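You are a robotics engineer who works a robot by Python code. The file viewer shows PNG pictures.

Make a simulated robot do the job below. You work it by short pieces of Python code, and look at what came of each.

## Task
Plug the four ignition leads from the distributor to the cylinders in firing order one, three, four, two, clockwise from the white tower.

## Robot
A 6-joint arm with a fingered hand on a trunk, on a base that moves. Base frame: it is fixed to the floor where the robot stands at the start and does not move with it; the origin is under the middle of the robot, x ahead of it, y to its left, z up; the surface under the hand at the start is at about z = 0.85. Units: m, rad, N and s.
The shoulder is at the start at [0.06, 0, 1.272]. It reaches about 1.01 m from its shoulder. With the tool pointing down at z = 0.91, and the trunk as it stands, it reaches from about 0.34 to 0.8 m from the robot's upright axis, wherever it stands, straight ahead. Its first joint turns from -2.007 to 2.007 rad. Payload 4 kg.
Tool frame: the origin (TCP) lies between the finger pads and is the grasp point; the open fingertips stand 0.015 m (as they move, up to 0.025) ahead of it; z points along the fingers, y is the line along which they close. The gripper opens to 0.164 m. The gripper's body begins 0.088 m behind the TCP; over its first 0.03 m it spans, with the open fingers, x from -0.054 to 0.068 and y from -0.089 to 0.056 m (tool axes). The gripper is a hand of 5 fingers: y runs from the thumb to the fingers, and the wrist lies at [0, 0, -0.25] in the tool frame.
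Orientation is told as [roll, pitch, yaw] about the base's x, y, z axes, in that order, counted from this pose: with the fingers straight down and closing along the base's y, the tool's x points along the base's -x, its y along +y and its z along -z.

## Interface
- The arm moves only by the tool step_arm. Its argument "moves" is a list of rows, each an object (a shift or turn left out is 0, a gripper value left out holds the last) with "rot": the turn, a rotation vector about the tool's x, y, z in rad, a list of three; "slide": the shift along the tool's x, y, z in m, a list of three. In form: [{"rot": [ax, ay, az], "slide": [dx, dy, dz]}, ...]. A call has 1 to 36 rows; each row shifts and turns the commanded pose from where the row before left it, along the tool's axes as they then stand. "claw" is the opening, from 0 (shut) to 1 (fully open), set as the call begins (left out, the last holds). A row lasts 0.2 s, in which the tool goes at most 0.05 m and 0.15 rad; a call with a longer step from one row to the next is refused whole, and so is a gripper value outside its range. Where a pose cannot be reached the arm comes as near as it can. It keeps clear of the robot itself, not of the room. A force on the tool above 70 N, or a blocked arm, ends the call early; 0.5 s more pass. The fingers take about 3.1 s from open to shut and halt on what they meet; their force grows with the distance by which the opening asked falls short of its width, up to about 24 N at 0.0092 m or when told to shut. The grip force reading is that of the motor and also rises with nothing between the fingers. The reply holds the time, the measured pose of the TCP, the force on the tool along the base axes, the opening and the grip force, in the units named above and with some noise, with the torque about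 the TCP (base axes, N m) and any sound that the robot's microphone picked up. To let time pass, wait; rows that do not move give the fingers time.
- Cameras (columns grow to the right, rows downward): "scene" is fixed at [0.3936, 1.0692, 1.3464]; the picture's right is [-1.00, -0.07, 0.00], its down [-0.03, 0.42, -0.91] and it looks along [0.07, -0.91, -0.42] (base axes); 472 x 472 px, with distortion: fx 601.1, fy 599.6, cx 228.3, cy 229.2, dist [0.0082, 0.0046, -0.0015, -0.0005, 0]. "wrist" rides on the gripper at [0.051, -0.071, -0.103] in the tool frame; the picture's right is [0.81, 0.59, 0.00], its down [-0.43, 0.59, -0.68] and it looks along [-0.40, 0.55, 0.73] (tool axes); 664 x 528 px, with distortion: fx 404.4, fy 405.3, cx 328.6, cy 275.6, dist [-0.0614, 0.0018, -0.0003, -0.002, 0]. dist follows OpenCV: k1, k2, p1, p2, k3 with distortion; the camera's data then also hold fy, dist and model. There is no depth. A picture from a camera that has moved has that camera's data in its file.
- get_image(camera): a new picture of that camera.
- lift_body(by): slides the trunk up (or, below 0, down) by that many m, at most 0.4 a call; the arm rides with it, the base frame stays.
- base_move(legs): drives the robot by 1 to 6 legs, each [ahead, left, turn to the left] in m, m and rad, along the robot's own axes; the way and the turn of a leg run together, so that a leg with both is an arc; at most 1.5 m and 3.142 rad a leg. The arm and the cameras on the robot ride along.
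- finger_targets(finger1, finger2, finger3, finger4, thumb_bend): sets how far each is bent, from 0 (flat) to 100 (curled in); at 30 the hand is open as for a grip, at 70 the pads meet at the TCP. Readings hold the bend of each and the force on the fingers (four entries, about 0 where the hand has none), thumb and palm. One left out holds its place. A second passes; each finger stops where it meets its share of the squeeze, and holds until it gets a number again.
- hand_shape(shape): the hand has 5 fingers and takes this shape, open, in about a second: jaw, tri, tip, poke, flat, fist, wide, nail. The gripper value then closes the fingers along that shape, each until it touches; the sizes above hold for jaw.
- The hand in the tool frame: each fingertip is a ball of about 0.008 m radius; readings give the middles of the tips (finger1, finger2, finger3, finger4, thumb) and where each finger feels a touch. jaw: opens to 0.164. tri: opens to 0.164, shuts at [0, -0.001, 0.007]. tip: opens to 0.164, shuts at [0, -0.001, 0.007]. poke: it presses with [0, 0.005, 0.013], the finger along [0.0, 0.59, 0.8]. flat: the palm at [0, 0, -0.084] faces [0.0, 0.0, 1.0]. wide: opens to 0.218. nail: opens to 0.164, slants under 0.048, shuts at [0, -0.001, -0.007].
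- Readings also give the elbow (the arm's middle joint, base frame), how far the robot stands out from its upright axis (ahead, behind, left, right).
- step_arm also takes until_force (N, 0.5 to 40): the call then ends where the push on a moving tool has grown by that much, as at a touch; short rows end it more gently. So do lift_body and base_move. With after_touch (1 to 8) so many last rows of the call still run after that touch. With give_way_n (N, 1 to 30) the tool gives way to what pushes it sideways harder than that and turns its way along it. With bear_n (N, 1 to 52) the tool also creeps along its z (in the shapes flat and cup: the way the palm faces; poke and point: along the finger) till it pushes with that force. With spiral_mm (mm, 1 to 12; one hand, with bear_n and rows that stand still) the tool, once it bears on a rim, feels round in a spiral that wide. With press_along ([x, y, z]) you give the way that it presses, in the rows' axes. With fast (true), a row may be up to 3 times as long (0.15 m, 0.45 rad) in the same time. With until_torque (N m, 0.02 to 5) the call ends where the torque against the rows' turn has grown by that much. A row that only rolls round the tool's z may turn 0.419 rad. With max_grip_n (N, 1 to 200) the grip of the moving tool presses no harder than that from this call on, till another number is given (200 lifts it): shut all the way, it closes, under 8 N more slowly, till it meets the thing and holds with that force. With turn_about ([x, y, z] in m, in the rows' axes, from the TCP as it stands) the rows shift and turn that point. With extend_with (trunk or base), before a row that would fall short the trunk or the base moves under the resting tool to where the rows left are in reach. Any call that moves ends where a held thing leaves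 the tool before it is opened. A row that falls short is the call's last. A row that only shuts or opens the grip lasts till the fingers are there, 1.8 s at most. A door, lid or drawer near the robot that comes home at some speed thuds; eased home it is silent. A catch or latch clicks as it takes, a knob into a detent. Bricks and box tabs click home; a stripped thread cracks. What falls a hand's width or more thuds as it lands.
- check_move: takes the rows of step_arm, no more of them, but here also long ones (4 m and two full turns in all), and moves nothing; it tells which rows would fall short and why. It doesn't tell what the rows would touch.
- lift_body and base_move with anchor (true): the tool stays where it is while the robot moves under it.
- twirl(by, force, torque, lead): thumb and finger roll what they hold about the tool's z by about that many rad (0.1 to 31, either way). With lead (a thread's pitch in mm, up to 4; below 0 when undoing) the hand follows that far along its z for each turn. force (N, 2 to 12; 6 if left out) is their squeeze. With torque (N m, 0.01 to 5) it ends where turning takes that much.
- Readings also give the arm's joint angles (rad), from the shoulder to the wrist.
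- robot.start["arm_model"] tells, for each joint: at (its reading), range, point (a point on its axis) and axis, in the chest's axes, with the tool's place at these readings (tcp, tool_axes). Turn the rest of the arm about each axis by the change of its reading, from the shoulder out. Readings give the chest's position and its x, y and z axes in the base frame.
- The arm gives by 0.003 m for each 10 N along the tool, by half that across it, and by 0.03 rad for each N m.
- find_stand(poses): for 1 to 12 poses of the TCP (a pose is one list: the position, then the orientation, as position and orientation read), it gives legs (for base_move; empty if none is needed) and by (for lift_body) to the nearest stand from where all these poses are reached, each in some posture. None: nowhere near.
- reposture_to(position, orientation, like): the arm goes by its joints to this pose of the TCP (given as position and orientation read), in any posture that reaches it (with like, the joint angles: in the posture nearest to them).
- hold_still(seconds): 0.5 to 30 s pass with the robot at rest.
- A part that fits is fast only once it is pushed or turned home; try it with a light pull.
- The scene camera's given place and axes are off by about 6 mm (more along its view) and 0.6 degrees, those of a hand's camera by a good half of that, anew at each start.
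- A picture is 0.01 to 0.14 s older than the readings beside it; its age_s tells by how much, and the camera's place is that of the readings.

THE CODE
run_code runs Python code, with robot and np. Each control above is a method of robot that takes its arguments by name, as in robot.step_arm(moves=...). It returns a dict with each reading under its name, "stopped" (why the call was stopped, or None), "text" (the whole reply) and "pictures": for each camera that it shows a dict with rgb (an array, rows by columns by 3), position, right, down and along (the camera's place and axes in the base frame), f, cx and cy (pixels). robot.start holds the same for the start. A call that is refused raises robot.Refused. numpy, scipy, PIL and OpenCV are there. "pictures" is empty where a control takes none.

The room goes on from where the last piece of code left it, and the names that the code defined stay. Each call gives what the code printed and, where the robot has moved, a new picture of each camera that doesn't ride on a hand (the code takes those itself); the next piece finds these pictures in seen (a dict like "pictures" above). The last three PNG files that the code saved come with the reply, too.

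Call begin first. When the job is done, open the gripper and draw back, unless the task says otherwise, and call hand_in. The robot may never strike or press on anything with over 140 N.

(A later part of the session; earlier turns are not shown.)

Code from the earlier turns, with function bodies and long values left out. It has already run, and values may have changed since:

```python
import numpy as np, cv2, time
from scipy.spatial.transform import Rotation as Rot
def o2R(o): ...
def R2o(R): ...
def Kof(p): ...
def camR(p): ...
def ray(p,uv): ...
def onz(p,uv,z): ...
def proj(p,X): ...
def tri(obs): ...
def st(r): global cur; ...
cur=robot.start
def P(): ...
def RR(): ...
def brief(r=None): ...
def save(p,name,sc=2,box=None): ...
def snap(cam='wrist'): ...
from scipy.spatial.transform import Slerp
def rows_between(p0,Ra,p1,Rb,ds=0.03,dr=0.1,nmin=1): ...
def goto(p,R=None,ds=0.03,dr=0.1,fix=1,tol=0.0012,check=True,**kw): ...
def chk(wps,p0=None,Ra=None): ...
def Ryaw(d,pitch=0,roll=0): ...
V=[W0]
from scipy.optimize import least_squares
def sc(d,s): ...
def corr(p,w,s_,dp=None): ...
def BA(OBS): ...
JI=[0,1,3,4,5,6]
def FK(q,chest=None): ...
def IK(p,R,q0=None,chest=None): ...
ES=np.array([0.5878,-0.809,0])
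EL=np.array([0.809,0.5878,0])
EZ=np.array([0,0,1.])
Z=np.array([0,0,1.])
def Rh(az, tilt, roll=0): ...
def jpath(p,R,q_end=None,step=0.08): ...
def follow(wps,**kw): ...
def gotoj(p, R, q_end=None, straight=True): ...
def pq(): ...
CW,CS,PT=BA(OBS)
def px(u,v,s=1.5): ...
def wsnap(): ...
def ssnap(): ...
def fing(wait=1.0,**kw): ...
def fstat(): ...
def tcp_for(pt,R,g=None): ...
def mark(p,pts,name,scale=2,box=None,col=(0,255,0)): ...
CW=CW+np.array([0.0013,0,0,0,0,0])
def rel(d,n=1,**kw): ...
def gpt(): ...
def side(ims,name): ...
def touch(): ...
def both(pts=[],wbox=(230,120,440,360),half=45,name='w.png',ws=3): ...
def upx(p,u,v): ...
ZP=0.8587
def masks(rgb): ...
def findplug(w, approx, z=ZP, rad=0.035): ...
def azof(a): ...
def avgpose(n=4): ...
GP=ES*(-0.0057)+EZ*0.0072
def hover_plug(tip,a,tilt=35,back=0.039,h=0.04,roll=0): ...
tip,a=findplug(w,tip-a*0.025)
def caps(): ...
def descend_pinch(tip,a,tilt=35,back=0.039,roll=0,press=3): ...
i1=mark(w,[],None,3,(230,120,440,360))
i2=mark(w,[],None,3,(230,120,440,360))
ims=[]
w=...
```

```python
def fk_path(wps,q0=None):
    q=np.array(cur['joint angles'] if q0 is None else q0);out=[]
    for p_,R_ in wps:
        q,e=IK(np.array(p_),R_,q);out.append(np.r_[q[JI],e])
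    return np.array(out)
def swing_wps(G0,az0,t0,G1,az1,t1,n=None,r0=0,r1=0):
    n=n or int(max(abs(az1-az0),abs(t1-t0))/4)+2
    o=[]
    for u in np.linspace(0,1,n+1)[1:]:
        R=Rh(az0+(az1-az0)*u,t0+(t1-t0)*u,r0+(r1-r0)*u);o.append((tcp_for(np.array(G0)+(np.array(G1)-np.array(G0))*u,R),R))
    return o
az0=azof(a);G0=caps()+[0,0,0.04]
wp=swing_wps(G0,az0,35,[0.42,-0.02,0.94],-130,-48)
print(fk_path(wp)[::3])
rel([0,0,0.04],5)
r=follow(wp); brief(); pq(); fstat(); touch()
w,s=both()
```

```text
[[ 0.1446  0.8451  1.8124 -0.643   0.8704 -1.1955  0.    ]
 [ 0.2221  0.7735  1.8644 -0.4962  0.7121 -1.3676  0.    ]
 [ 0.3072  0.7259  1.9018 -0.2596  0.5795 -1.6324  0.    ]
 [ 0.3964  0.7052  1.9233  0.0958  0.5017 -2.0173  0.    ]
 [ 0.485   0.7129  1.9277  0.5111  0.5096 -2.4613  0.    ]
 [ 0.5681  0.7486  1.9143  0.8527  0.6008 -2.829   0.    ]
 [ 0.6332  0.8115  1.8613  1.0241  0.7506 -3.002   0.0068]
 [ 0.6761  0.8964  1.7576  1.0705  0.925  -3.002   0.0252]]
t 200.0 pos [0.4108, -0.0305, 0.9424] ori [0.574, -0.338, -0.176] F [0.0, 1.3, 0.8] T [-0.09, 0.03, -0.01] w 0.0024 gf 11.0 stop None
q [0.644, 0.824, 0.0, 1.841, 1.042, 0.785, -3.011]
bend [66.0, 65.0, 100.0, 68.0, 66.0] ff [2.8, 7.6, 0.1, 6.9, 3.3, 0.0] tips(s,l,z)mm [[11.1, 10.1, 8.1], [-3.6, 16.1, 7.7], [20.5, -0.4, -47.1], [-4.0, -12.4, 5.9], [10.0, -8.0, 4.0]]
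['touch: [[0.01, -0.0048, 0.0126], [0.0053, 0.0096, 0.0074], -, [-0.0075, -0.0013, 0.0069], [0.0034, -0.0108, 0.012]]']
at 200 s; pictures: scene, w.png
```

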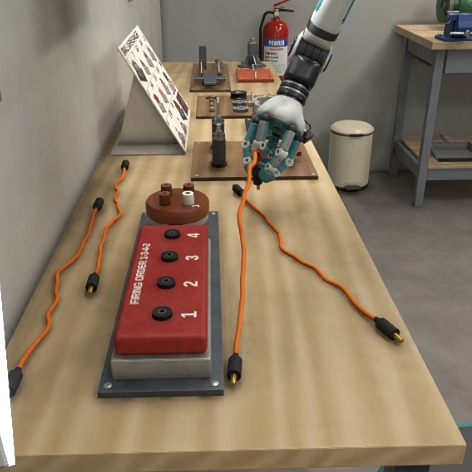

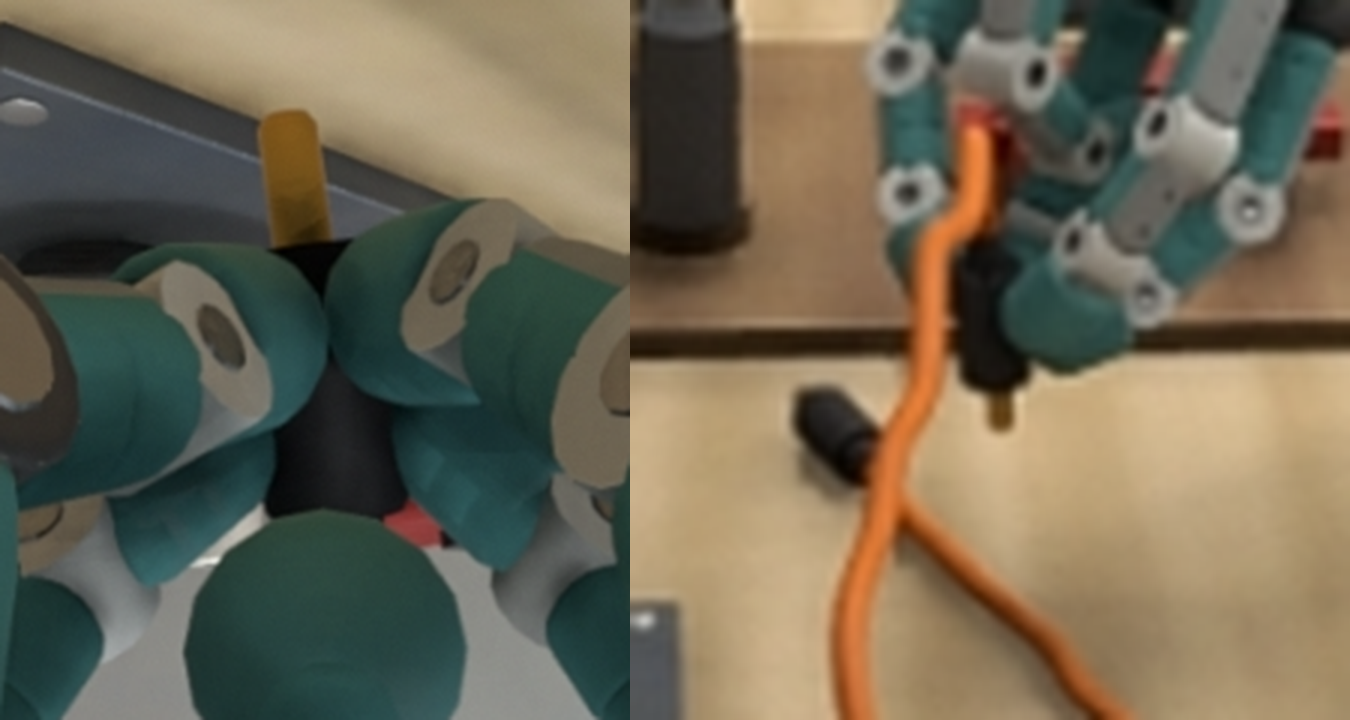

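```python
import re
CAM_T=None
def cam_in_tool():
    ps=[];Rs=[]
    # nominal mount from the pictures' own data
    for p_ in V[:1]+V[1:]:
        ps.append(p_['R'].T@(p_['position']-p_['tcp']));Rs.append(p_['R'].T@camR(p_))
    return np.median(ps,0),Rot.from_matrix(np.array(Rs)).mean().as_matrix(),np.std(ps,0)
cp,cR,sd=cam_in_tool();print(cp,sd)
def toolpose(w):
    # tool pose implied by a (corrected) wrist picture
    Rc=camR(w)@Rot.from_rotvec(CW[3:]).as_matrix().T; pos=w['position']-Rc@CW[:3]
    R=Rc@cR.T; return pos-R@cp,R
LP,LB=0.0165,0.0495
def fitplug(w,s,wp,sp,wline=[],sline=[],T0=None):
    # wp/sp: {distance from the pin's tip: pixel}; lines: pixels anywhere on the axis
    p0,R=toolpose(w)
    def geo(x):
        th,ph=x[3],x[4]; a=np.cos(ph)*(np.cos(th)*ES+np.sin(th)*EZ)+np.sin(ph)*EL
        return x[:3],a
    def f(x):
        t,a=geo(x);T=p0+R@t;A=R@a;res=[]
        for cam,pts,ln,sg in((w,wp,wline,0.7),(s,sp,sline,0.4)):
            for d,uv in pts.items(): res+=list((proj(cam,T-A*d)[0]-upx(cam,*uv))/sg)
            e=proj(cam,[T,T-A*0.05]);n=np.array([e[0,1]-e[1,1],e[1,0]-e[0,0]]);n/=np.linalg.norm(n)
            for uv in ln: res.append((upx(cam,*uv)-e[0])@n/sg)
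        g=GP-t; g=g-a*(g@a); g=g-EL*(g@EL); res.append(np.linalg.norm(g)/0.002)
        return np.array(res)
    a0=np.cos(.7)*ES+np.sin(.7)*EZ
    o=least_squares(f,np.r_[GP+a0*0.039,0.7,0],x_scale=[.001]*3+[.03,.03])
    t,a=geo(o.x);sd=np.sqrt(np.diag(np.linalg.pinv(o.jac.T@o.jac)))
    print('tip(s,l,z)mm',np.round(np.array([ES,EL,EZ])@t*1000,1),'theta,phi',np.round(np.degrees(o.x[3:]),1),'sd',np.round(sd[:3]*1000,1),np.round(np.degrees(sd[3:]),1),'res',np.round(o.fun,1))
    print('world tip',p0+R@t,'axis',R@a)
    return t,a
TT,AT=fitplug(w,s,{0:(287,111),LP:(302,243)},{0:(1001,429)},[(338,505)],[(994,375),(988,262)])
def Rins(az,AT):
    # hand on the az side, plug axis straight down
    th=np.degrees(np.arctan2(AT@EZ,AT@ES));R=Rh(az,th-90);v=R@AT
    ax=np.cross(v,-Z);return Rot.from_rotvec(ax/max(np.linalg.norm(ax),1e-9)*np.arccos(np.clip(-v[2],-1,1))).as_matrix()@R
for az in (-130,-145,-160,-175):
    R=Rins(az,AT);print(az,IK(PT['TC']+[0,0,0.02]-R@TT,R))
```

```text
[ 0.0513 -0.0713 -0.1037] [0.0012 0.0014 0.0008]
tip(s,l,z)mm [24.4 -2.7 35. ] theta,phi [39.  -7.4] sd [0.3 0.4 0.7] [1.5 0.4] res [-1.  -0.8  0.6  1.5 -0.4  0.7  2.4 -1.3 -0.4  1.4]
world tip [ 0.4129 -0.0297  0.8998] axis [-0.0743 -0.2392 -0.9681]
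-130 (array([ 0.5013,  0.9308,  0.    ,  1.5524,  1.1787,  0.9988, -2.7953]), np.float64(8.798913311475941e-11))
-145 (array([ 0.4789,  0.8346,  0.    ,  1.7584,  1.4654,  0.816 , -2.8789]), np.float64(5.762448388708814e-09))
-160 (array([ 0.4258,  0.7602,  0.    ,  1.9158,  1.829 ,  0.6697, -3.002 ]), np.float64(0.002315130628467485))
-175 (array([ 0.3563,  0.7031,  0.    ,  1.9886,  2.1082,  0.5296, -3.002 ]), np.float64(0.017781252576413713))
at 200 s; pictures: none, as the robot has not moved
```

```python
def settle(t=0.5): return st(robot.hold_still(seconds=t))
def safe(wps,q0=None,lim=1e-3):
    F=fk_path(wps,q0)
    if F[:,-1].max()>lim: print(F); raise RuntimeError('path not in reach')
    return F
def lin_wps(p0,Ra,p1,Rb,n=8):
    sl=Slerp([0,1],Rot.from_matrix(np.array([Ra,Rb])))
    return [(np.array(p0)+(np.array(p1)-np.array(p0))*u,sl(u).as_matrix()) for u in np.linspace(0,1,n+1)[1:]]
def tipto(X,R,ds=0.015,dr=0.06,tol=0.0006,fix=1):
    p=np.array(X)-R@TT
    r=goto(p,R,ds=ds,dr=dr,fix=0); 
    if r['stopped']: return r
    settle()
    for k in range(fix):
        e=np.linalg.norm(P()+RR()@TT-X); an=np.linalg.norm(Rot.from_matrix(RR().T@R).as_rotvec())
        if e>0.02: print('FAR OFF',e); return cur
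        if e>tol or an>0.012: goto(p,R,ds=ds,dr=dr,fix=0); settle()
    return cur
tipw=lambda: P()+RR()@TT
R=Rins(-130,AT)
tipto(tipw()+[0.03,0.02,0.07],RR(),fix=0); pq()
tipto(PT['TC']+[-0.03,-0.02,0.035],R,fix=0); pq()
tipto(PT['TC']+[0,0,0.012],R); brief(); pq(); fstat()
w,s=both([PT['TC'],tipw()],wbox=(230,60,440,300))
print(toolpose(w)[0]-P())
```

```text
q [0.579, 0.688, 0.0, 1.843, 0.972, 0.829, -2.829]
q [0.557, 0.867, 0.0, 1.634, 1.159, 1.025, -2.834]
t 207.4 pos [0.5363, 0.0332, 0.9906] ori [0.844, -0.357, -0.294] F [0.0, 0.7, -0.8] T [-0.04, -0.01, -0.01] w 0.0024 gf 10.3 stop None
q [0.504, 0.944, 0.0, 1.55, 1.187, 1.0, -2.81]
bend [66.0, 65.0, 100.0, 68.0, 66.0] ff [2.5, 7.6, 0.0, 7.4, 2.9, 0.0] tips(s,l,z)mm [[11.1, 10.1, 8.1], [-3.6, 16.1, 7.7], [20.5, -0.4, -47.1], [-4.0, -12.4, 5.9], [10.0, -8.0, 4.0]]
[-0.0026 -0.0014  0.0011]
at 207 s; pictures: scene, w.png
```

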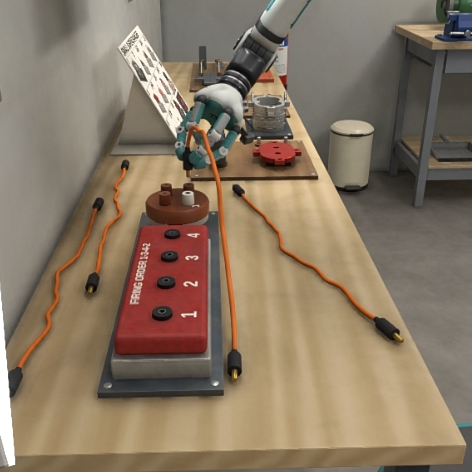

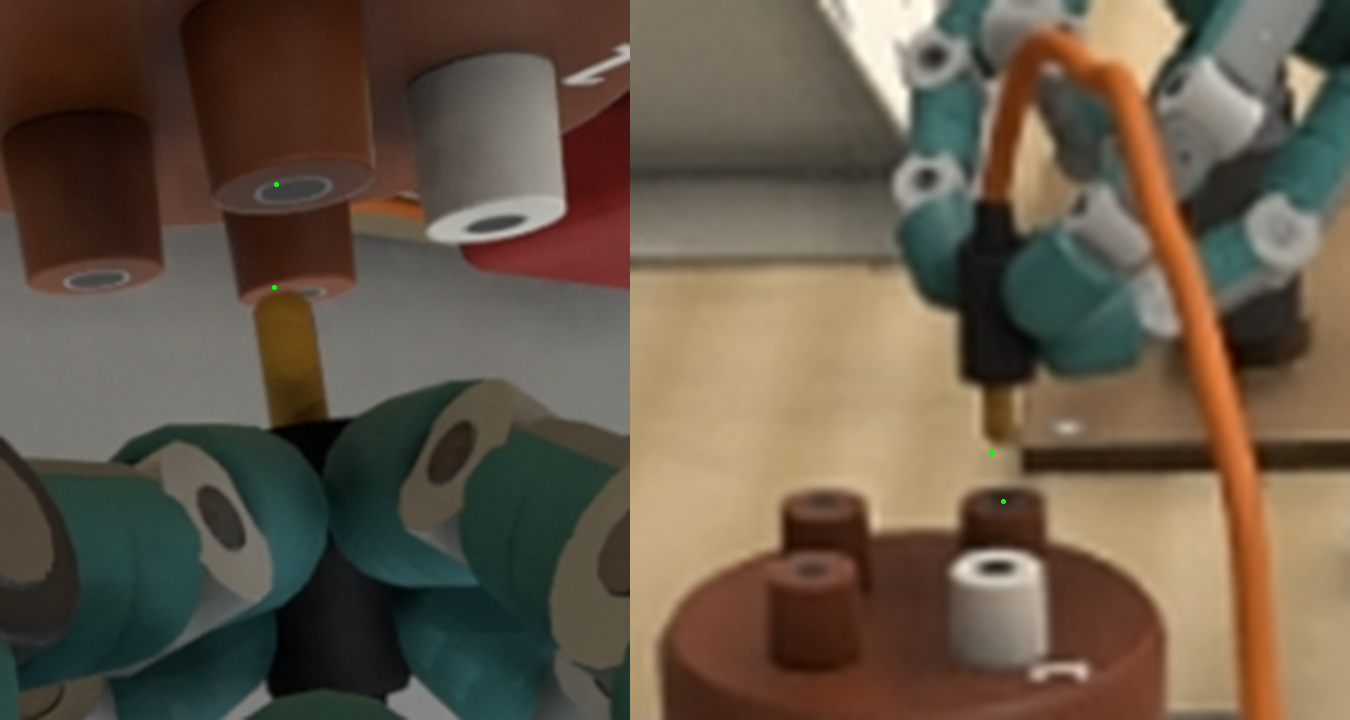

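```python
def reltri(w,s,hw,hs,tw,ts):
    H,e1=tri([(w,upx(w,*hw)),(s,upx(s,*hs))]);T,e2=tri([(w,upx(w,*tw)),(s,upx(s,*ts))])
    print('hole',H,e1,'tip',T,e2,'hole-tip mm',np.round((H-T)*1000,1));return H-T
d=reltri(w,s,(293,189),(1003,499),(279,294),(998,440))
for i in range(3):
    settle(); w2=wsnap(); print(P(),toolpose(w2)[0],cur['orientation'],R2o(toolpose(w2)[1]),FK(cur['joint angles'])[0])
TT2,AT2=fitplug(w,s,{0:(279,293),LP:(300,425)},{0:(998,440)},[(336,690)],[(997,375),(994,262),(993,205)])
```

```text
hole [0.5391 0.046  0.9387] [array([-0.7,  1.3]), array([0.2, 0.2])] tip [0.5404 0.0422 0.9515] [array([-0.7,  1.4]), array([0.2, 0.3])] hole-tip mm [ -1.3   3.8 -12.9]
[0.5363 0.0333 0.9906] [0.5337 0.0318 0.9917] [0.844, -0.357, -0.294] [ 0.8422 -0.3559 -0.2912] [0.5342 0.0318 0.9933]
[0.5363 0.0332 0.9906] [0.5337 0.0318 0.9917] [0.844, -0.357, -0.294] [ 0.8421 -0.356  -0.2912] [0.5342 0.0318 0.9933]
[0.5363 0.0333 0.9906] [0.5337 0.0318 0.9917] [0.844, -0.357, -0.294] [ 0.8421 -0.356  -0.2911] [0.5342 0.0318 0.9933]
tip(s,l,z)mm [23.8 -3.4 35.5] theta,phi [39.4 -8. ] sd [0.3 0.4 0.6] [1.2 0.4] res [ 0.1 -0.6 -0.6  1.3  0.1  0.5  1.9 -0.3 -0.4 -0.3  1.6]
world tip [0.5403 0.0427 0.9507] axis [ 0.0122 -0.0019 -0.9999]
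at 209 s; pictures: scene
```

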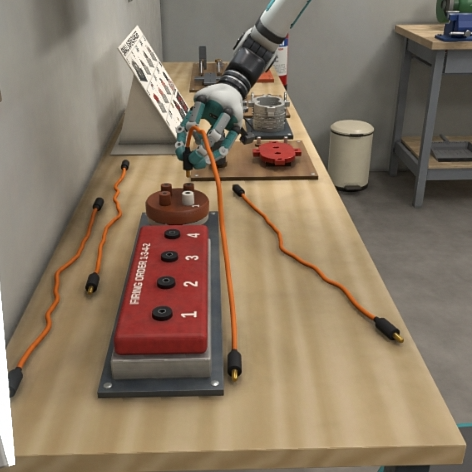

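```python
TT,AT=TT2,AT2
def true():
    w=wsnap();p_,R_=toolpose(w);cur['position']=list(np.round(p_,5));cur['orientation']=list(np.round(R2o(R_),5));return w
def settle(t=0.5):
    st(robot.hold_still(seconds=t));true();return cur
settle();t0=tipw()
tipto(t0+[-0.0012,0.0034,-0.0095],RR(),ds=0.003);print(tipw()-t0)
w,s=both([],wbox=(275,100,385,220),ws=6,half=25)
```

```text
[-0.0018  0.0048 -0.0104]
at 212 s; pictures: scene, w.png
```

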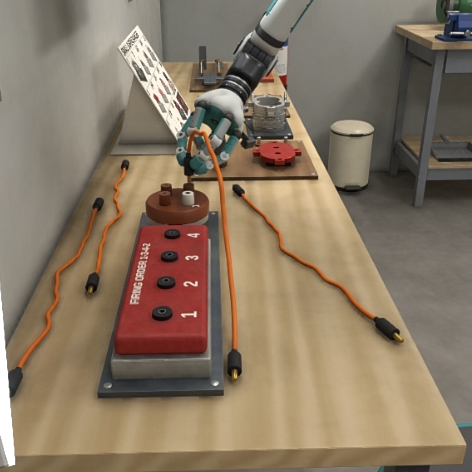

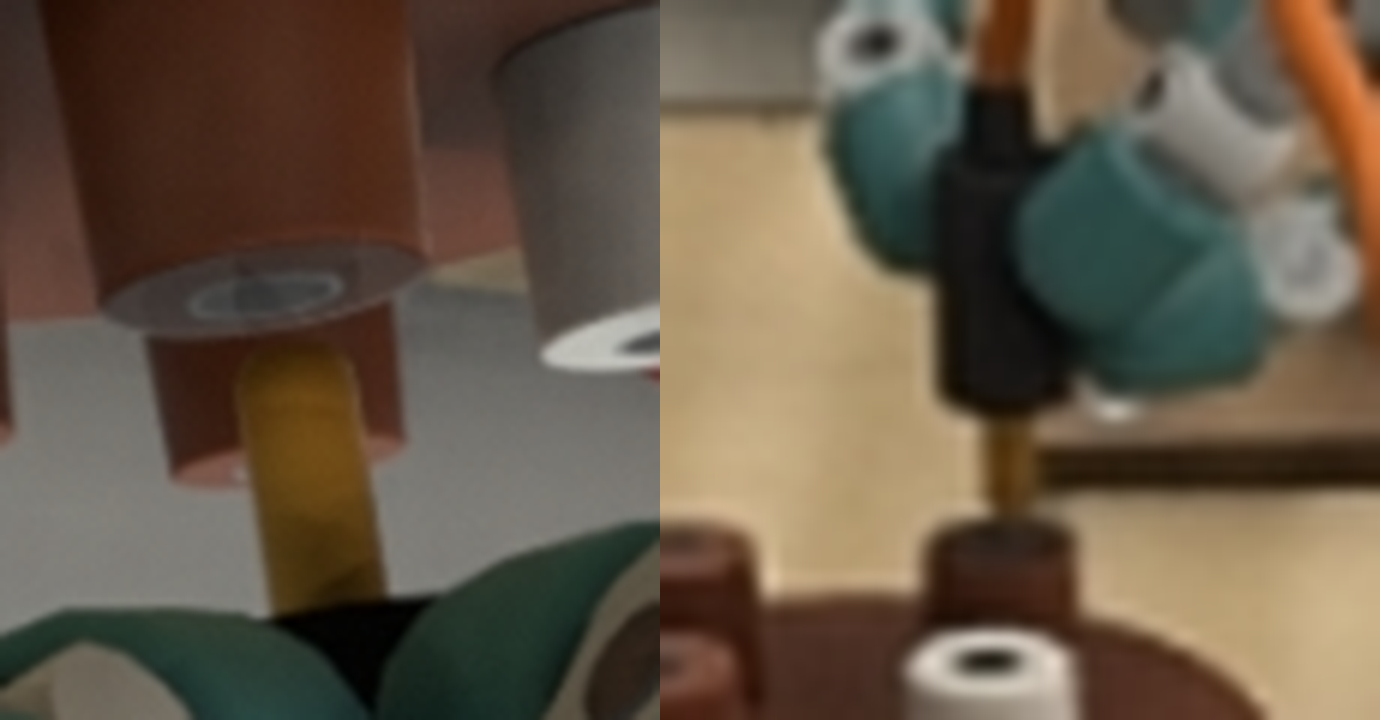

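```python
d=reltri(w,s,(266,293),(1002,542),(293,345),(1011,522))
t0=tipw();tipto(t0+[d[0],d[1],0],RR(),ds=0.003,tol=0.0004,fix=2);print(tipw()-t0)
zh=t0[2]+d[2]
def push(dz,f,n=None):
    r=rel([0,0,-dz],n or max(2,int(dz/0.001)),until_force=f);stp=r['stopped'];snd=[l for l in r['text'].split('\n') if l.startswith('heard')]
    settle();print('stop' if stp else 'free',stp[:40] if stp else '',snd,'depth',round((zh-tipw()[2])*1000,1),'F',cur.get('mean force'),'ff',cur['finger forces']);return r
push(0.010,3)
w,s=both([],wbox=(275,100,385,220),ws=6,half=25)
```

```text
hole [0.5389 0.0459 0.938 ] [array([-0.9,  1.8]), array([0.2, 0.3])] tip [0.5377 0.0465 0.9412] [array([-0.6,  1.2]), array([0.1, 0.2])] hole-tip mm [ 1.2 -0.6 -3.2]
[-0.0002 -0.0009 -0.    ]
stop stopped in row 6: the force on the tool  [] depth 0.2 F [-0.24, 0.62, 2.63] ff [0.3, 8.0, 0.1, 7.4, 0.1, 0.1]
at 218 s; pictures: scene, w.png
```

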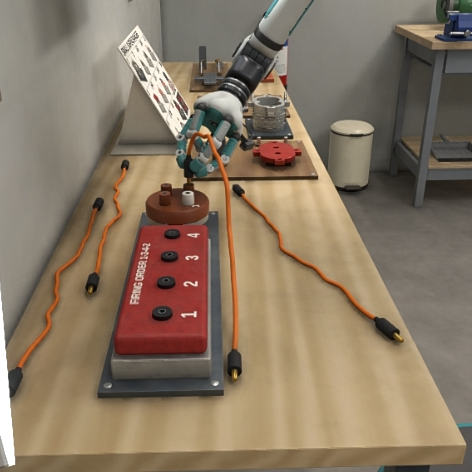

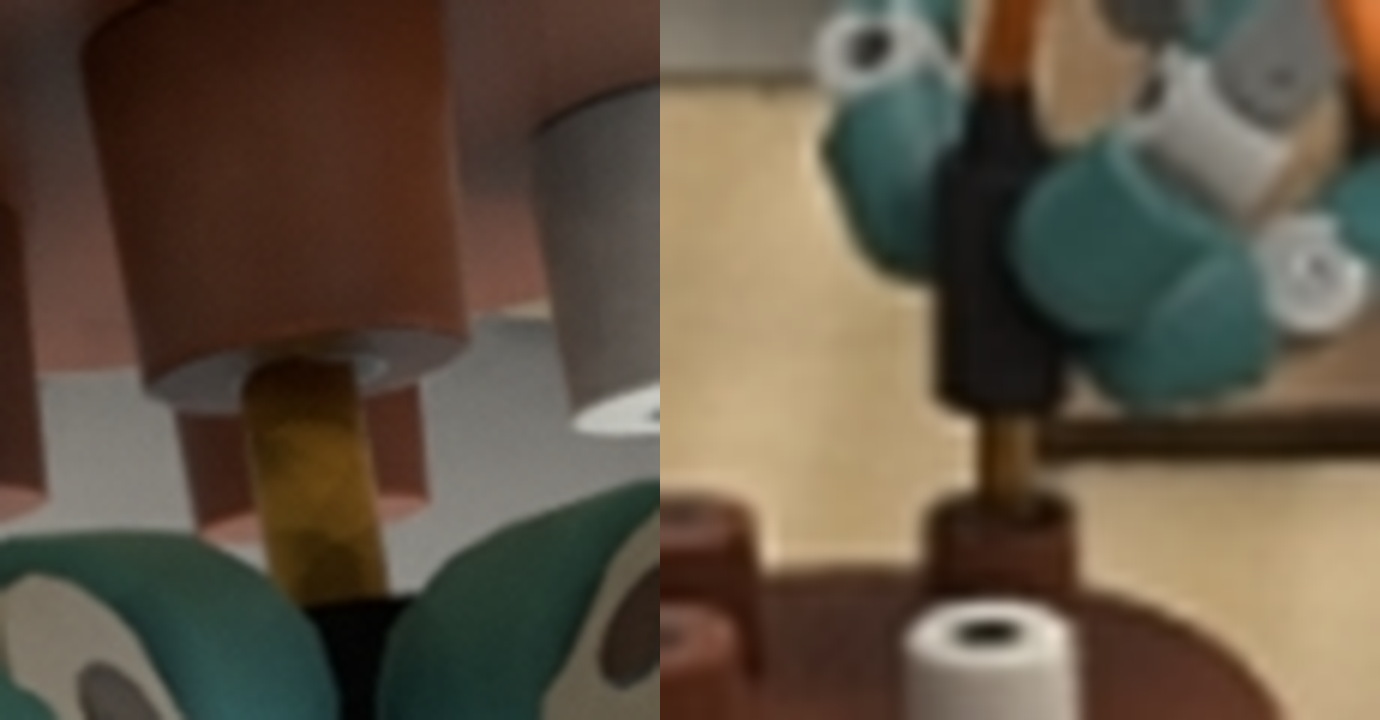

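```python
def shift(dxy,tol=0.0003,n=4):
    # small sideways move to an exact measured place
    X=np.array(dxy[:2])
    for i in range(n):
        e=X-tipw()[:2]
        if np.linalg.norm(e)<tol: break
        rel([e[0],e[1],0],max(1,int(np.linalg.norm(e)/0.002)));settle()
    return tipw()
tc=tipw();print(tc)
rel([0,0,0.0025],2);settle();print(tipw())
print(shift(tc[:2]+[0.0008,0.0018]))
push(0.008,3);print(tipw())
w,s=both([],wbox=(275,100,385,220),ws=6,half=25)
```

```text
[0.5384 0.046  0.937 ]
[0.5401 0.0458 0.9385]
[0.5395 0.0472 0.94  ]
free  [] depth 5.0 F [-0.45, 0.41, 2.99] ff [0.1, 8.2, 0.0, 8.1, 0.0, 0.0]
[0.5361 0.0478 0.9322]
at 226 s; pictures: scene, w.png
```

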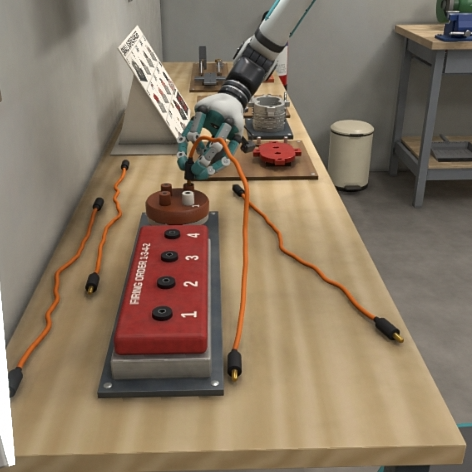

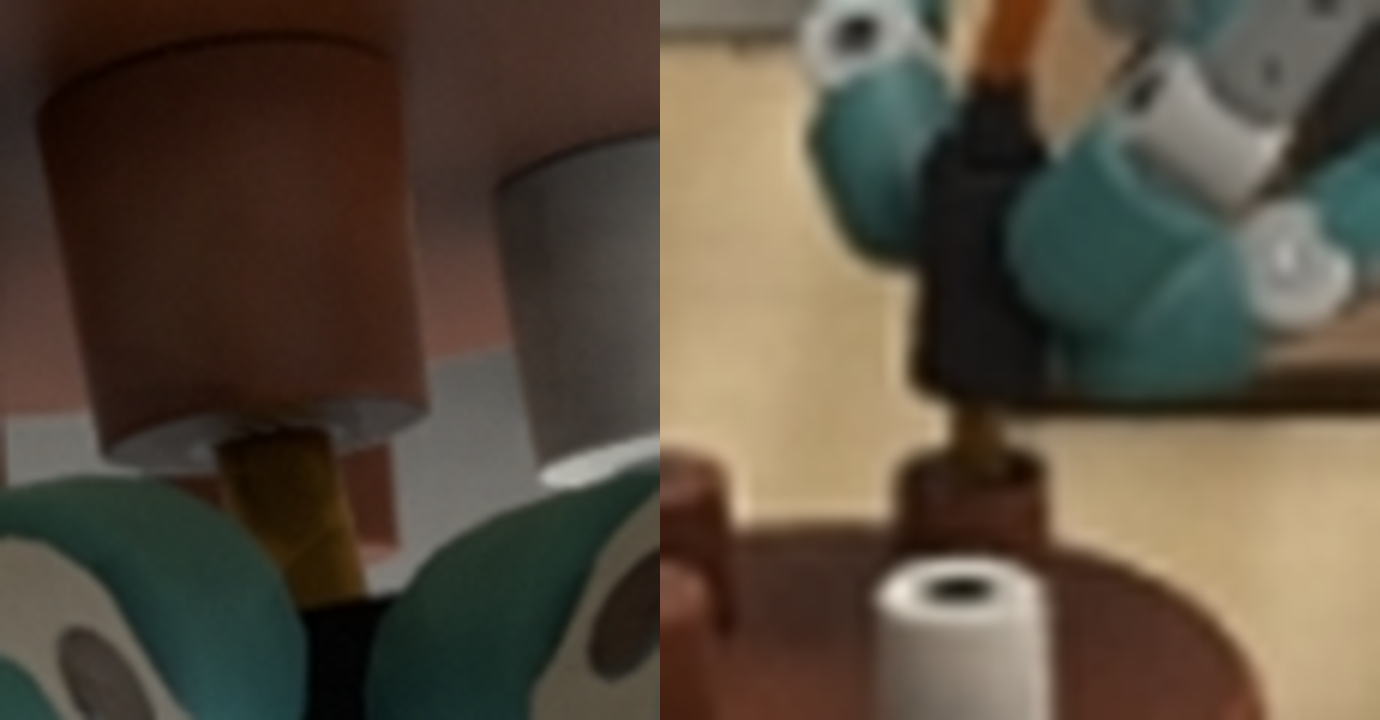

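```python
HX=np.array([0.5393,0.0472])
print(shift(HX,tol=0.0006,n=3),cur['mean force'])
for i in range(3):
    r=push(0.004,6);print(tipw())
    if r['stopped']: break
    print(shift(HX,tol=0.0008,n=1))
w,s=both([],wbox=(275,100,385,220),ws=6,half=25)
```

```text
[0.5389 0.0478 0.9334] [0.06, 0.65, 0.76]
free  [] depth 8.6 F [-0.74, 0.92, 2.57] ff [0.2, 8.8, 0.1, 7.7, 0.0, 0.0]
[0.5398 0.0475 0.9286]
[0.5398 0.0475 0.9286]
free  [] depth 9.9 F [-0.11, 0.66, 6.23] ff [0.0, 9.5, 0.0, 9.2, 0.0, 0.0]
[0.5391 0.0467 0.9272]
[0.5391 0.0467 0.9272]
free  [] depth 12.3 F [-1.2, 0.45, 9.5] ff [0.0, 10.1, 0.0, 9.0, 0.1, 0.0]
[0.5403 0.0463 0.9249]
[0.5397 0.0463 0.9234]
at 237 s; pictures: scene, w.png
```

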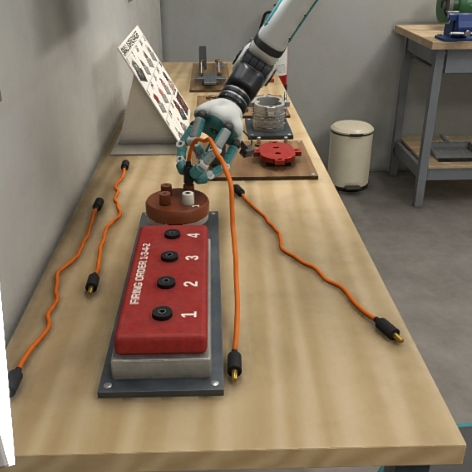

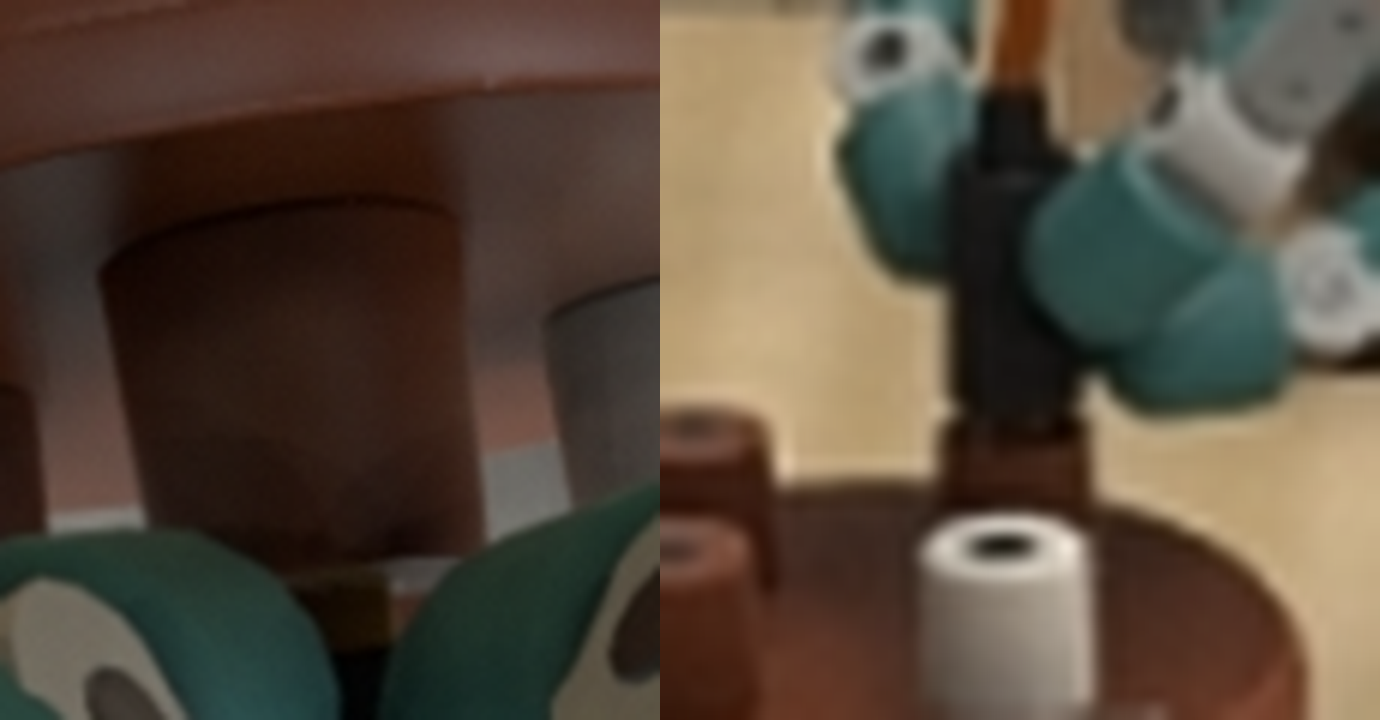

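```python
fing(finger1=62,thumb_bend=62,wait=0.5); true(); print(cur['mean force'],tipw())
ims=[]
for i in range(3):
    r=push(0.003,6);print(tipw())
    ims.append(mark(wsnap(),[],None,4,(275,130,385,280)))
    if r['stopped'] or cur['mean force'][2]>16: break
side(ims,'w.png')
```

```text
[-0.47, -0.61, 9.95] [0.5397 0.0463 0.9235]
free  [] depth 13.8 F [-0.81, 0.43, 11.56] ff [0.0, 10.1, 0.0, 9.4, 0.0, 0.0]
[0.5395 0.046  0.9234]
free  ['heard: snap'] depth 17.9 F [-0.69, -0.01, 9.06] ff [0.0, 9.0, 0.0, 8.8, 0.0, 0.1]
[0.5401 0.0464 0.9193]
free  [] depth 19.2 F [-0.65, -0.25, 11.64] ff [0.0, 10.0, 0.0, 10.2, 0.0, 0.0]
[0.5387 0.0457 0.918 ]
at 243 s; pictures: scene, w.png
```

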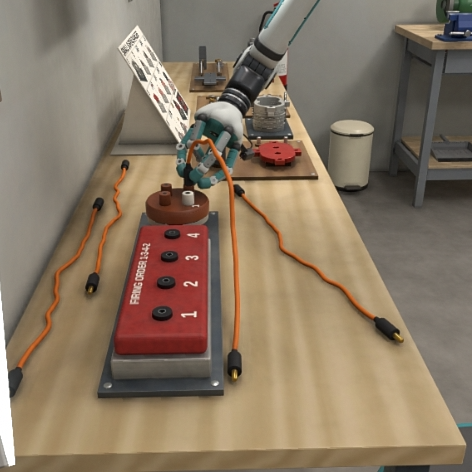

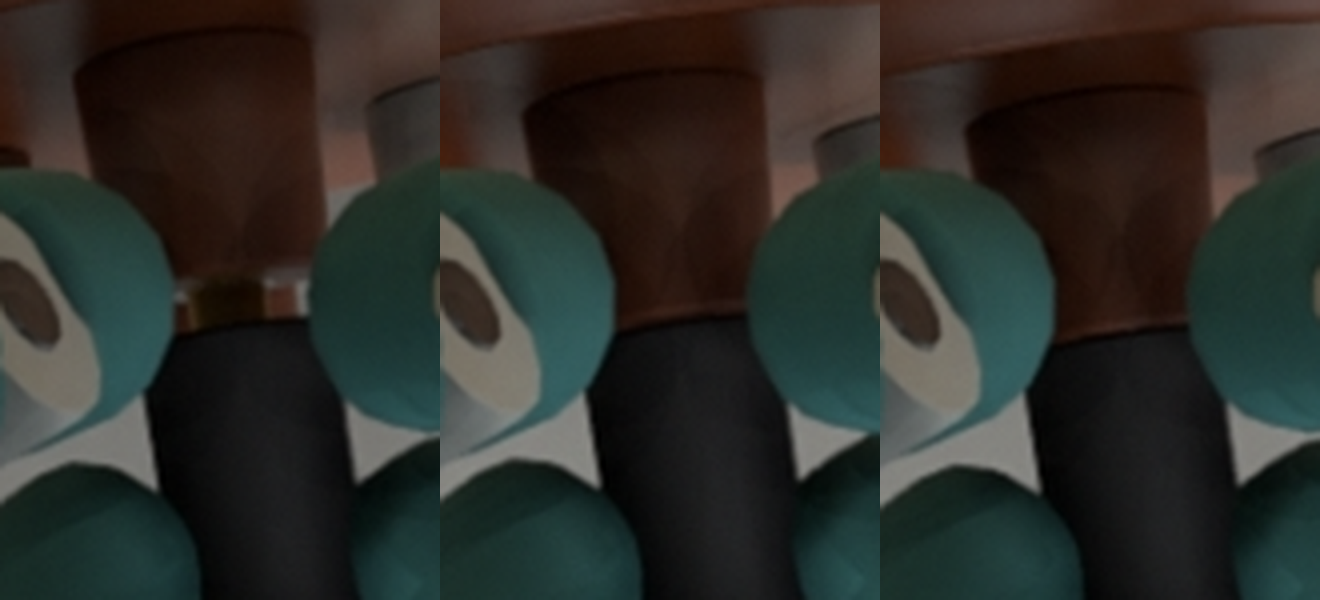

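```python
def release(back=0.07,pull=True):
    for i in range(10):
        fz=cur['mean force'][2]
        if fz<(-1.5 if pull else 1.0): break
        rel([0,0,0.003 if fz>5 else 0.0015],1);settle()
    print('pull',cur['mean force'],'depth',round((zh-tipw()[2])*1000,1))
    i1=mark(wsnap(),[],None,4,(275,130,385,280))
    fing(finger2=61,finger4=61,wait=0.5);true()
    d=-RR()[:,2];h=d.copy();h[2]=0;h/=np.linalg.norm(h)
    rel(h*0.015+[0,0,0.004],3,until_force=6)
    r=rel(d*back,7,until_force=6);print(r['stopped']);settle()
    return i1
i1=release()
w=wsnap(); side([i1,mark(w,[],None,1.2)],'w.png')
```

```text
pull [4.12, 0.92, -1.64] depth 14.8
None
at 254 s; pictures: scene, w.png
```

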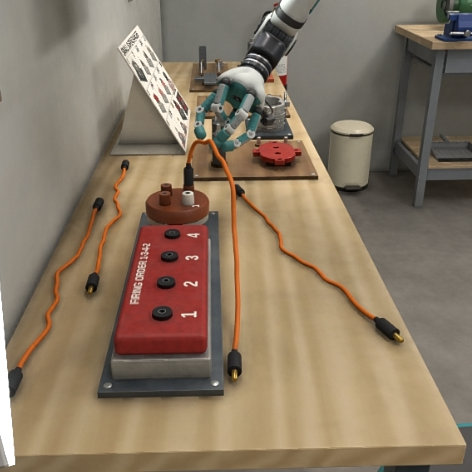

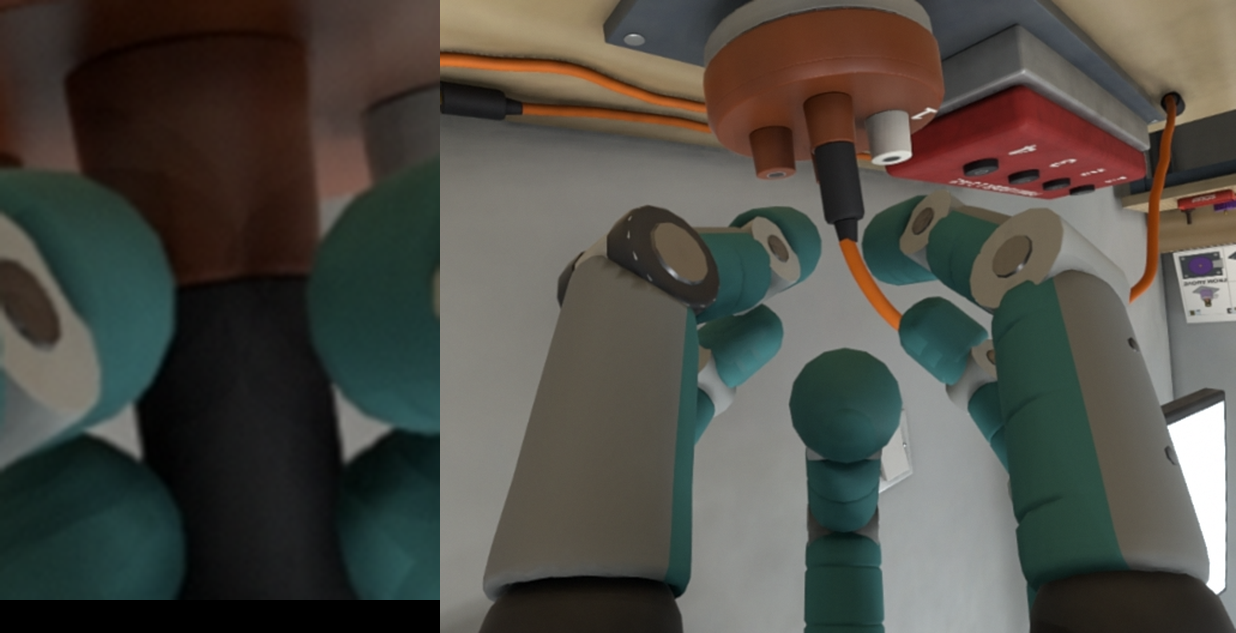

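```python
goto([0.40,-0.06,1.14],RR()); 
gotoj([0.35,0.1,1.17],Rh(180,0),[-0.1,0.3,0,1.9,0,0.9,-0.5]); pq()
fing(finger1=25,thumb_bend=25,wait=0)
gotoj([0.36,0.42,1.06],Rh(90,25),[-0.4,0.5,0,2.0,1.0,0.6,0.4]); settle(); pq()
w=wsnap(); mark(w,[],'w.png',1.5)
```

```text
q [0.12, 0.136, 0.0, 2.033, 0.002, 0.977, -0.745]
q [-0.346, 0.447, 0.0, 1.998, 0.7, 0.66, 0.735]
at 270 s; pictures: scene, w.png
```

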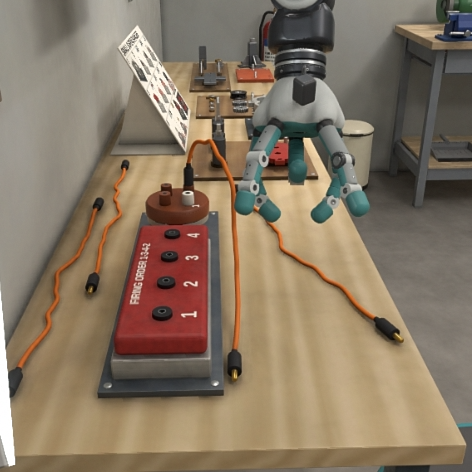

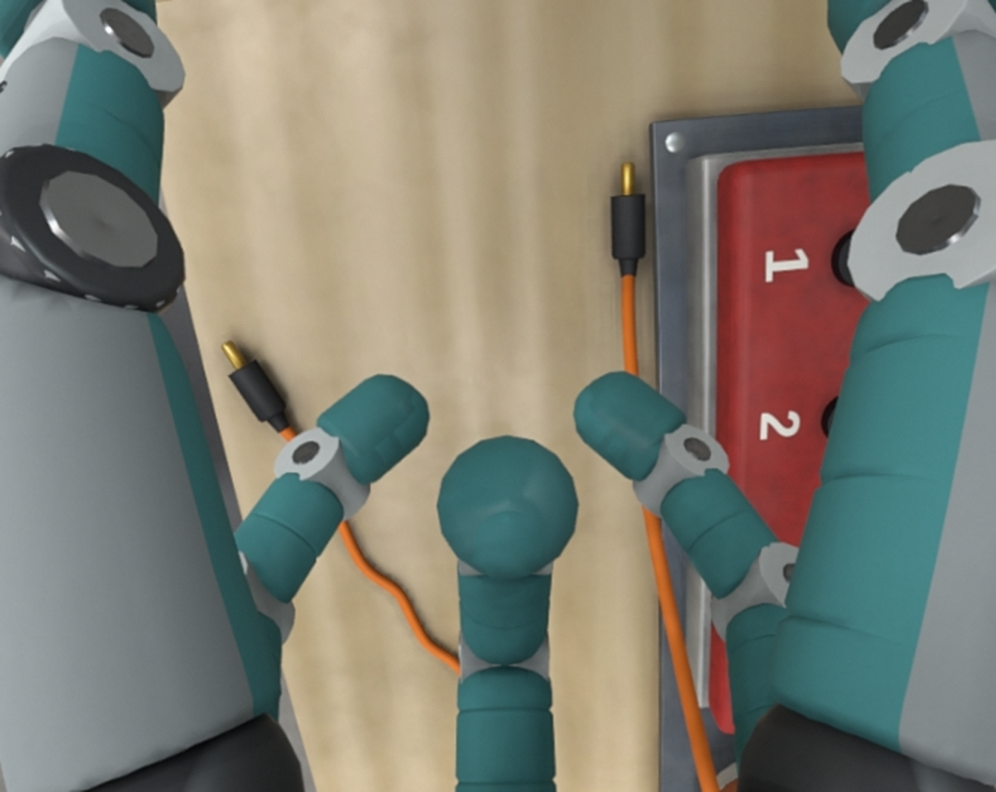

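```python
tipA,aA=findplug(w,onz(w,px(628,215),ZP),rad=0.03) if False else (onz(w,px(628,163),ZP),None)
print(tipA,onz(w,px(628,274),ZP),'plate',onz(w,px(651,200),0.858),onz(w,px(655,400),0.858),'block',onz(w,px(702,250),0.89),'cover',onz(w,px(718,250),0.915))
goto([0.34,0.42,1.10],Rh(90,10))
fing(finger1=30,thumb_bend=30,finger2=45,finger4=45,wait=0.5)
fing(finger3=45,wait=2.5)
st(robot.hand_shape(shape='poke'));settle(2.5);print(cur['fingertips'],cur['bend'])
s=ssnap();c=proj(s,P())[0].astype(int);mark(s,[],'s.png',4,(c[0]-90,c[1]-110,c[0]+90,c[1]+40))
```

```text
[0.4285 0.4897 0.8587] [0.4318 0.4339 0.8587] plate [0.4418 0.4718 0.858 ] [0.4522 0.3634 0.858 ] block [0.4602 0.4483 0.89  ] cover [0.4589 0.4496 0.915 ]
[[0.0272, -0.0081, -0.0315], [0.0157, 0.0224, -0.0319], [-0.016, 0.0207, -0.032], [-0.026, -0.0083, -0.0329], [-0.0001, -0.0001, 0.0068]] [75.0, 75.0, 76.0, 75.0, 84.0]
at 281 s; pictures: scene, s.png
```

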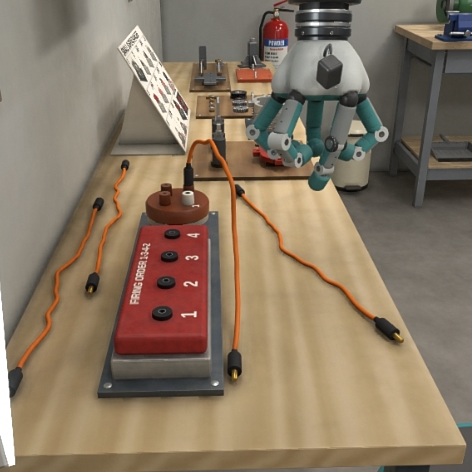

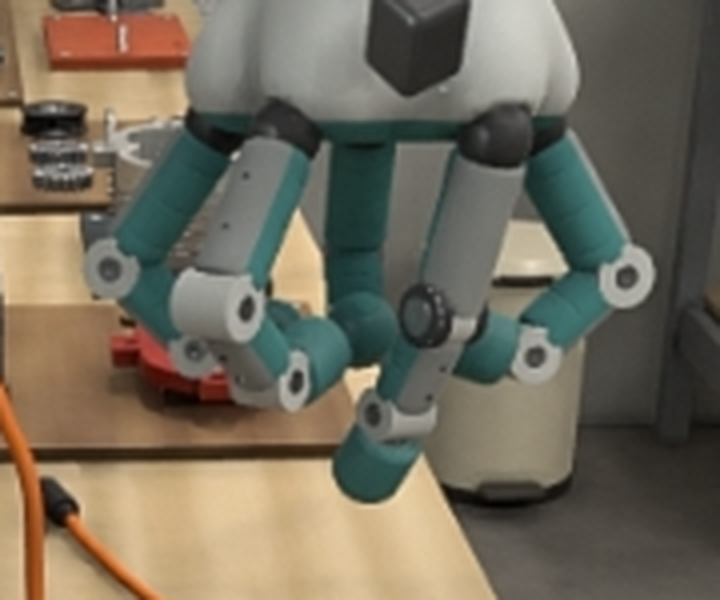

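```python
st(robot.hand_shape(shape='jaw'));settle(2.0)
fing(finger1=64,thumb_bend=64,finger2=64,finger4=64,finger3=30,wait=2.5);fstat()
def f3(): 
    t=np.array(cur['fingertips'][2]);return t-ES*0.004
F3=np.array(-ES*0.094+EZ*0.007)
Rp=Rh(185,20)
def probe_to(X,R,**kw): return goto(np.array(X)-R@F3,R,fix=0,**kw)
gotoj(np.array([0.445,0.425,1.02])-Rp@F3,Rp);pq();settle()
probe_to([0.445,0.425,0.93],Rp,ds=0.015,until_force=4);settle()
probe_to([0.4475,0.425,0.895],Rp,ds=0.01,until_force=3);settle();print(P()+RR()@F3,cur['mean force'])
s=ssnap();c=proj(s,[0.44,0.43,0.89])[0].astype(int);mark(s,[P()+RR()@F3],'s.png',6,(c[0]-60,c[1]-70,c[0]+60,c[1]+50))
```

```text
bend [64.0, 64.0, 30.0, 64.0, 64.0] ff [0.1, 0.0, 0.1, 0.1, 0.0, 0.0] tips(s,l,z)mm [[17.0, 12.6, 5.2], [-5.3, 18.8, 6.8], [-90.3, -0.3, 5.9], [-6.5, -19.2, 6.8], [16.3, -12.1, 6.9]]
q [-0.468, 0.702, 0.0, 1.541, 0.138, 1.227, -0.309]
[0.4483 0.4269 0.8963] [0.25, -0.13, -0.02]
at 300 s; pictures: scene, s.png
```

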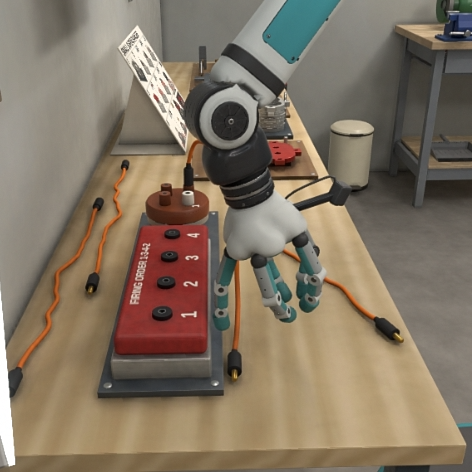

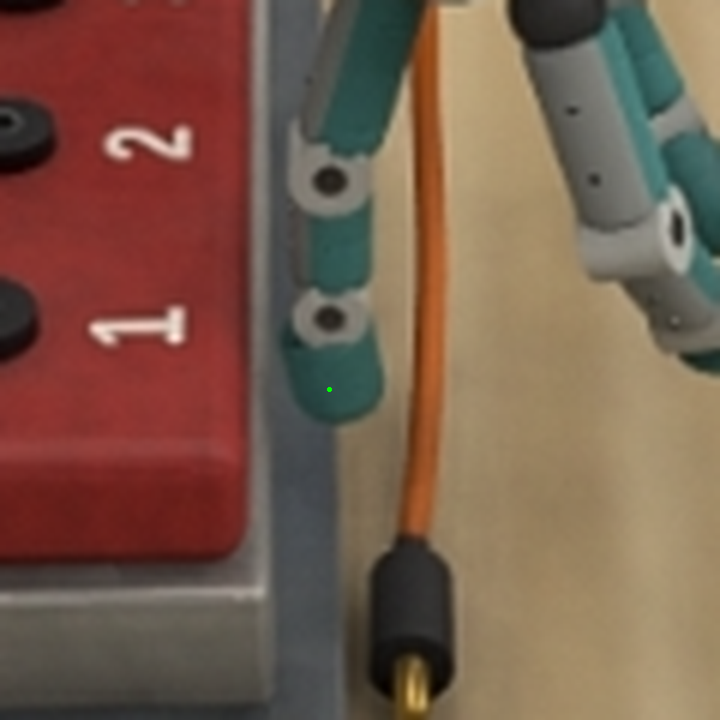

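```python
pf=lambda:P()+RR()@F3
probe_to([0.4478,0.436,0.880],Rp,ds=0.005,until_force=3);settle();print(pf())
rel([0,0,-0.014],7,until_force=2);settle();print(pf(),cur['mean force'])
probe_to([0.440,0.436,0.8675],Rp,ds=0.002,until_force=4);settle();print(pf(),cur['mean force'])
probe_to([0.434,0.436,0.8625],Rp,ds=0.002,until_force=4);settle();print(pf(),cur['mean force'])
probe_to([0.42,0.438,0.862],Rp,ds=0.003,until_force=4);settle();print(pf(),cur['mean force'])
s=ssnap();c=proj(s,[0.42,0.43,0.88])[0].astype(int);mark(s,[P()+RR()@F3],'s.png',5,(c[0]-60,c[1]-60,c[0]+60,c[1]+60))
```

```text
[0.4494 0.4385 0.8783]
[0.4488 0.4362 0.867 ] [0.17, -0.24, 0.45]
[0.4386 0.437  0.8666] [0.49, -0.29, 0.12]
[0.4347 0.435  0.8625] [0.71, -0.41, 1.01]
[0.4202 0.4375 0.8615] [-0.23, 0.28, 0.06]
at 312 s; pictures: scene, s.png
```

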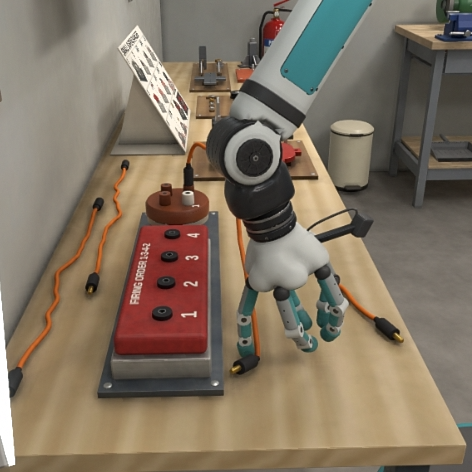

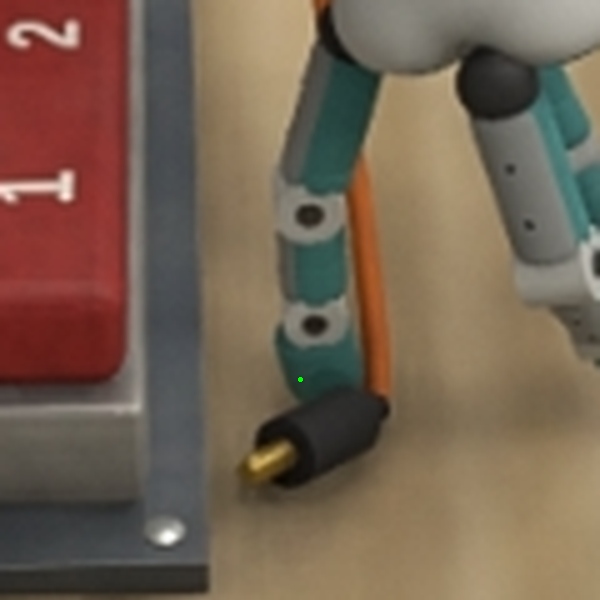

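```python
o_=np.array([c[0]-60,c[1]-60])
for n,uv in [('tip',(247,470)),('front',(283,455)),('rear',(357,418)),('boot',(383,405))]: print(n,onz(s,(np.array(uv)+.5)/5-.5+o_,ZP))
probe_to([0.432,0.443,0.862],Rp,ds=0.003,until_force=3);settle();print(pf(),cur['mean force'])
probe_to([0.431,0.452,0.862],Rp,ds=0.003,until_force=3);settle();print(pf(),cur['mean force'])
probe_to([0.415,0.459,0.8615],Rp,ds=0.003,until_force=3);settle();print(pf(),cur['mean force'])
s=ssnap();i1=mark(s,[P()+RR()@F3],None,5,(c[0]-60,c[1]-60,c[0]+60,c[1]+60))
probe_to([0.395,0.459,0.8615],Rp,ds=0.003,until_force=3);settle();print(pf(),cur['mean force'])
s=ssnap();i2=mark(s,[P()+RR()@F3],None,5,(c[0]-60,c[1]-60,c[0]+60,c[1]+60));side([i1,i2],'s.png')
```

```text
tip [0.4317 0.4711 0.8587]
front [0.4231 0.4647 0.8587]
rear [0.4052 0.4487 0.8587]
boot [0.3988 0.443  0.8587]
[0.4327 0.444  0.8626] [0.01, 0.41, 0.02]
[0.4307 0.4528 0.8622] [0.43, -0.38, -0.35]
STOPPED stopped in row 6: the force on the tool changed by as much as was asked; the commanded pose now lies on the row's line, as far along as the tool got
[0.4204 0.4595 0.8626] [1.22, -0.47, 1.79]
STOPPED stopped in row 5: the force on the tool changed by as much as was asked; the commanded pose now lies on the row's line, as far along as the tool got
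[0.4133 0.4569 0.8621] [1.48, -0.33, 1.72]
at 319 s; pictures: scene, s.png
```

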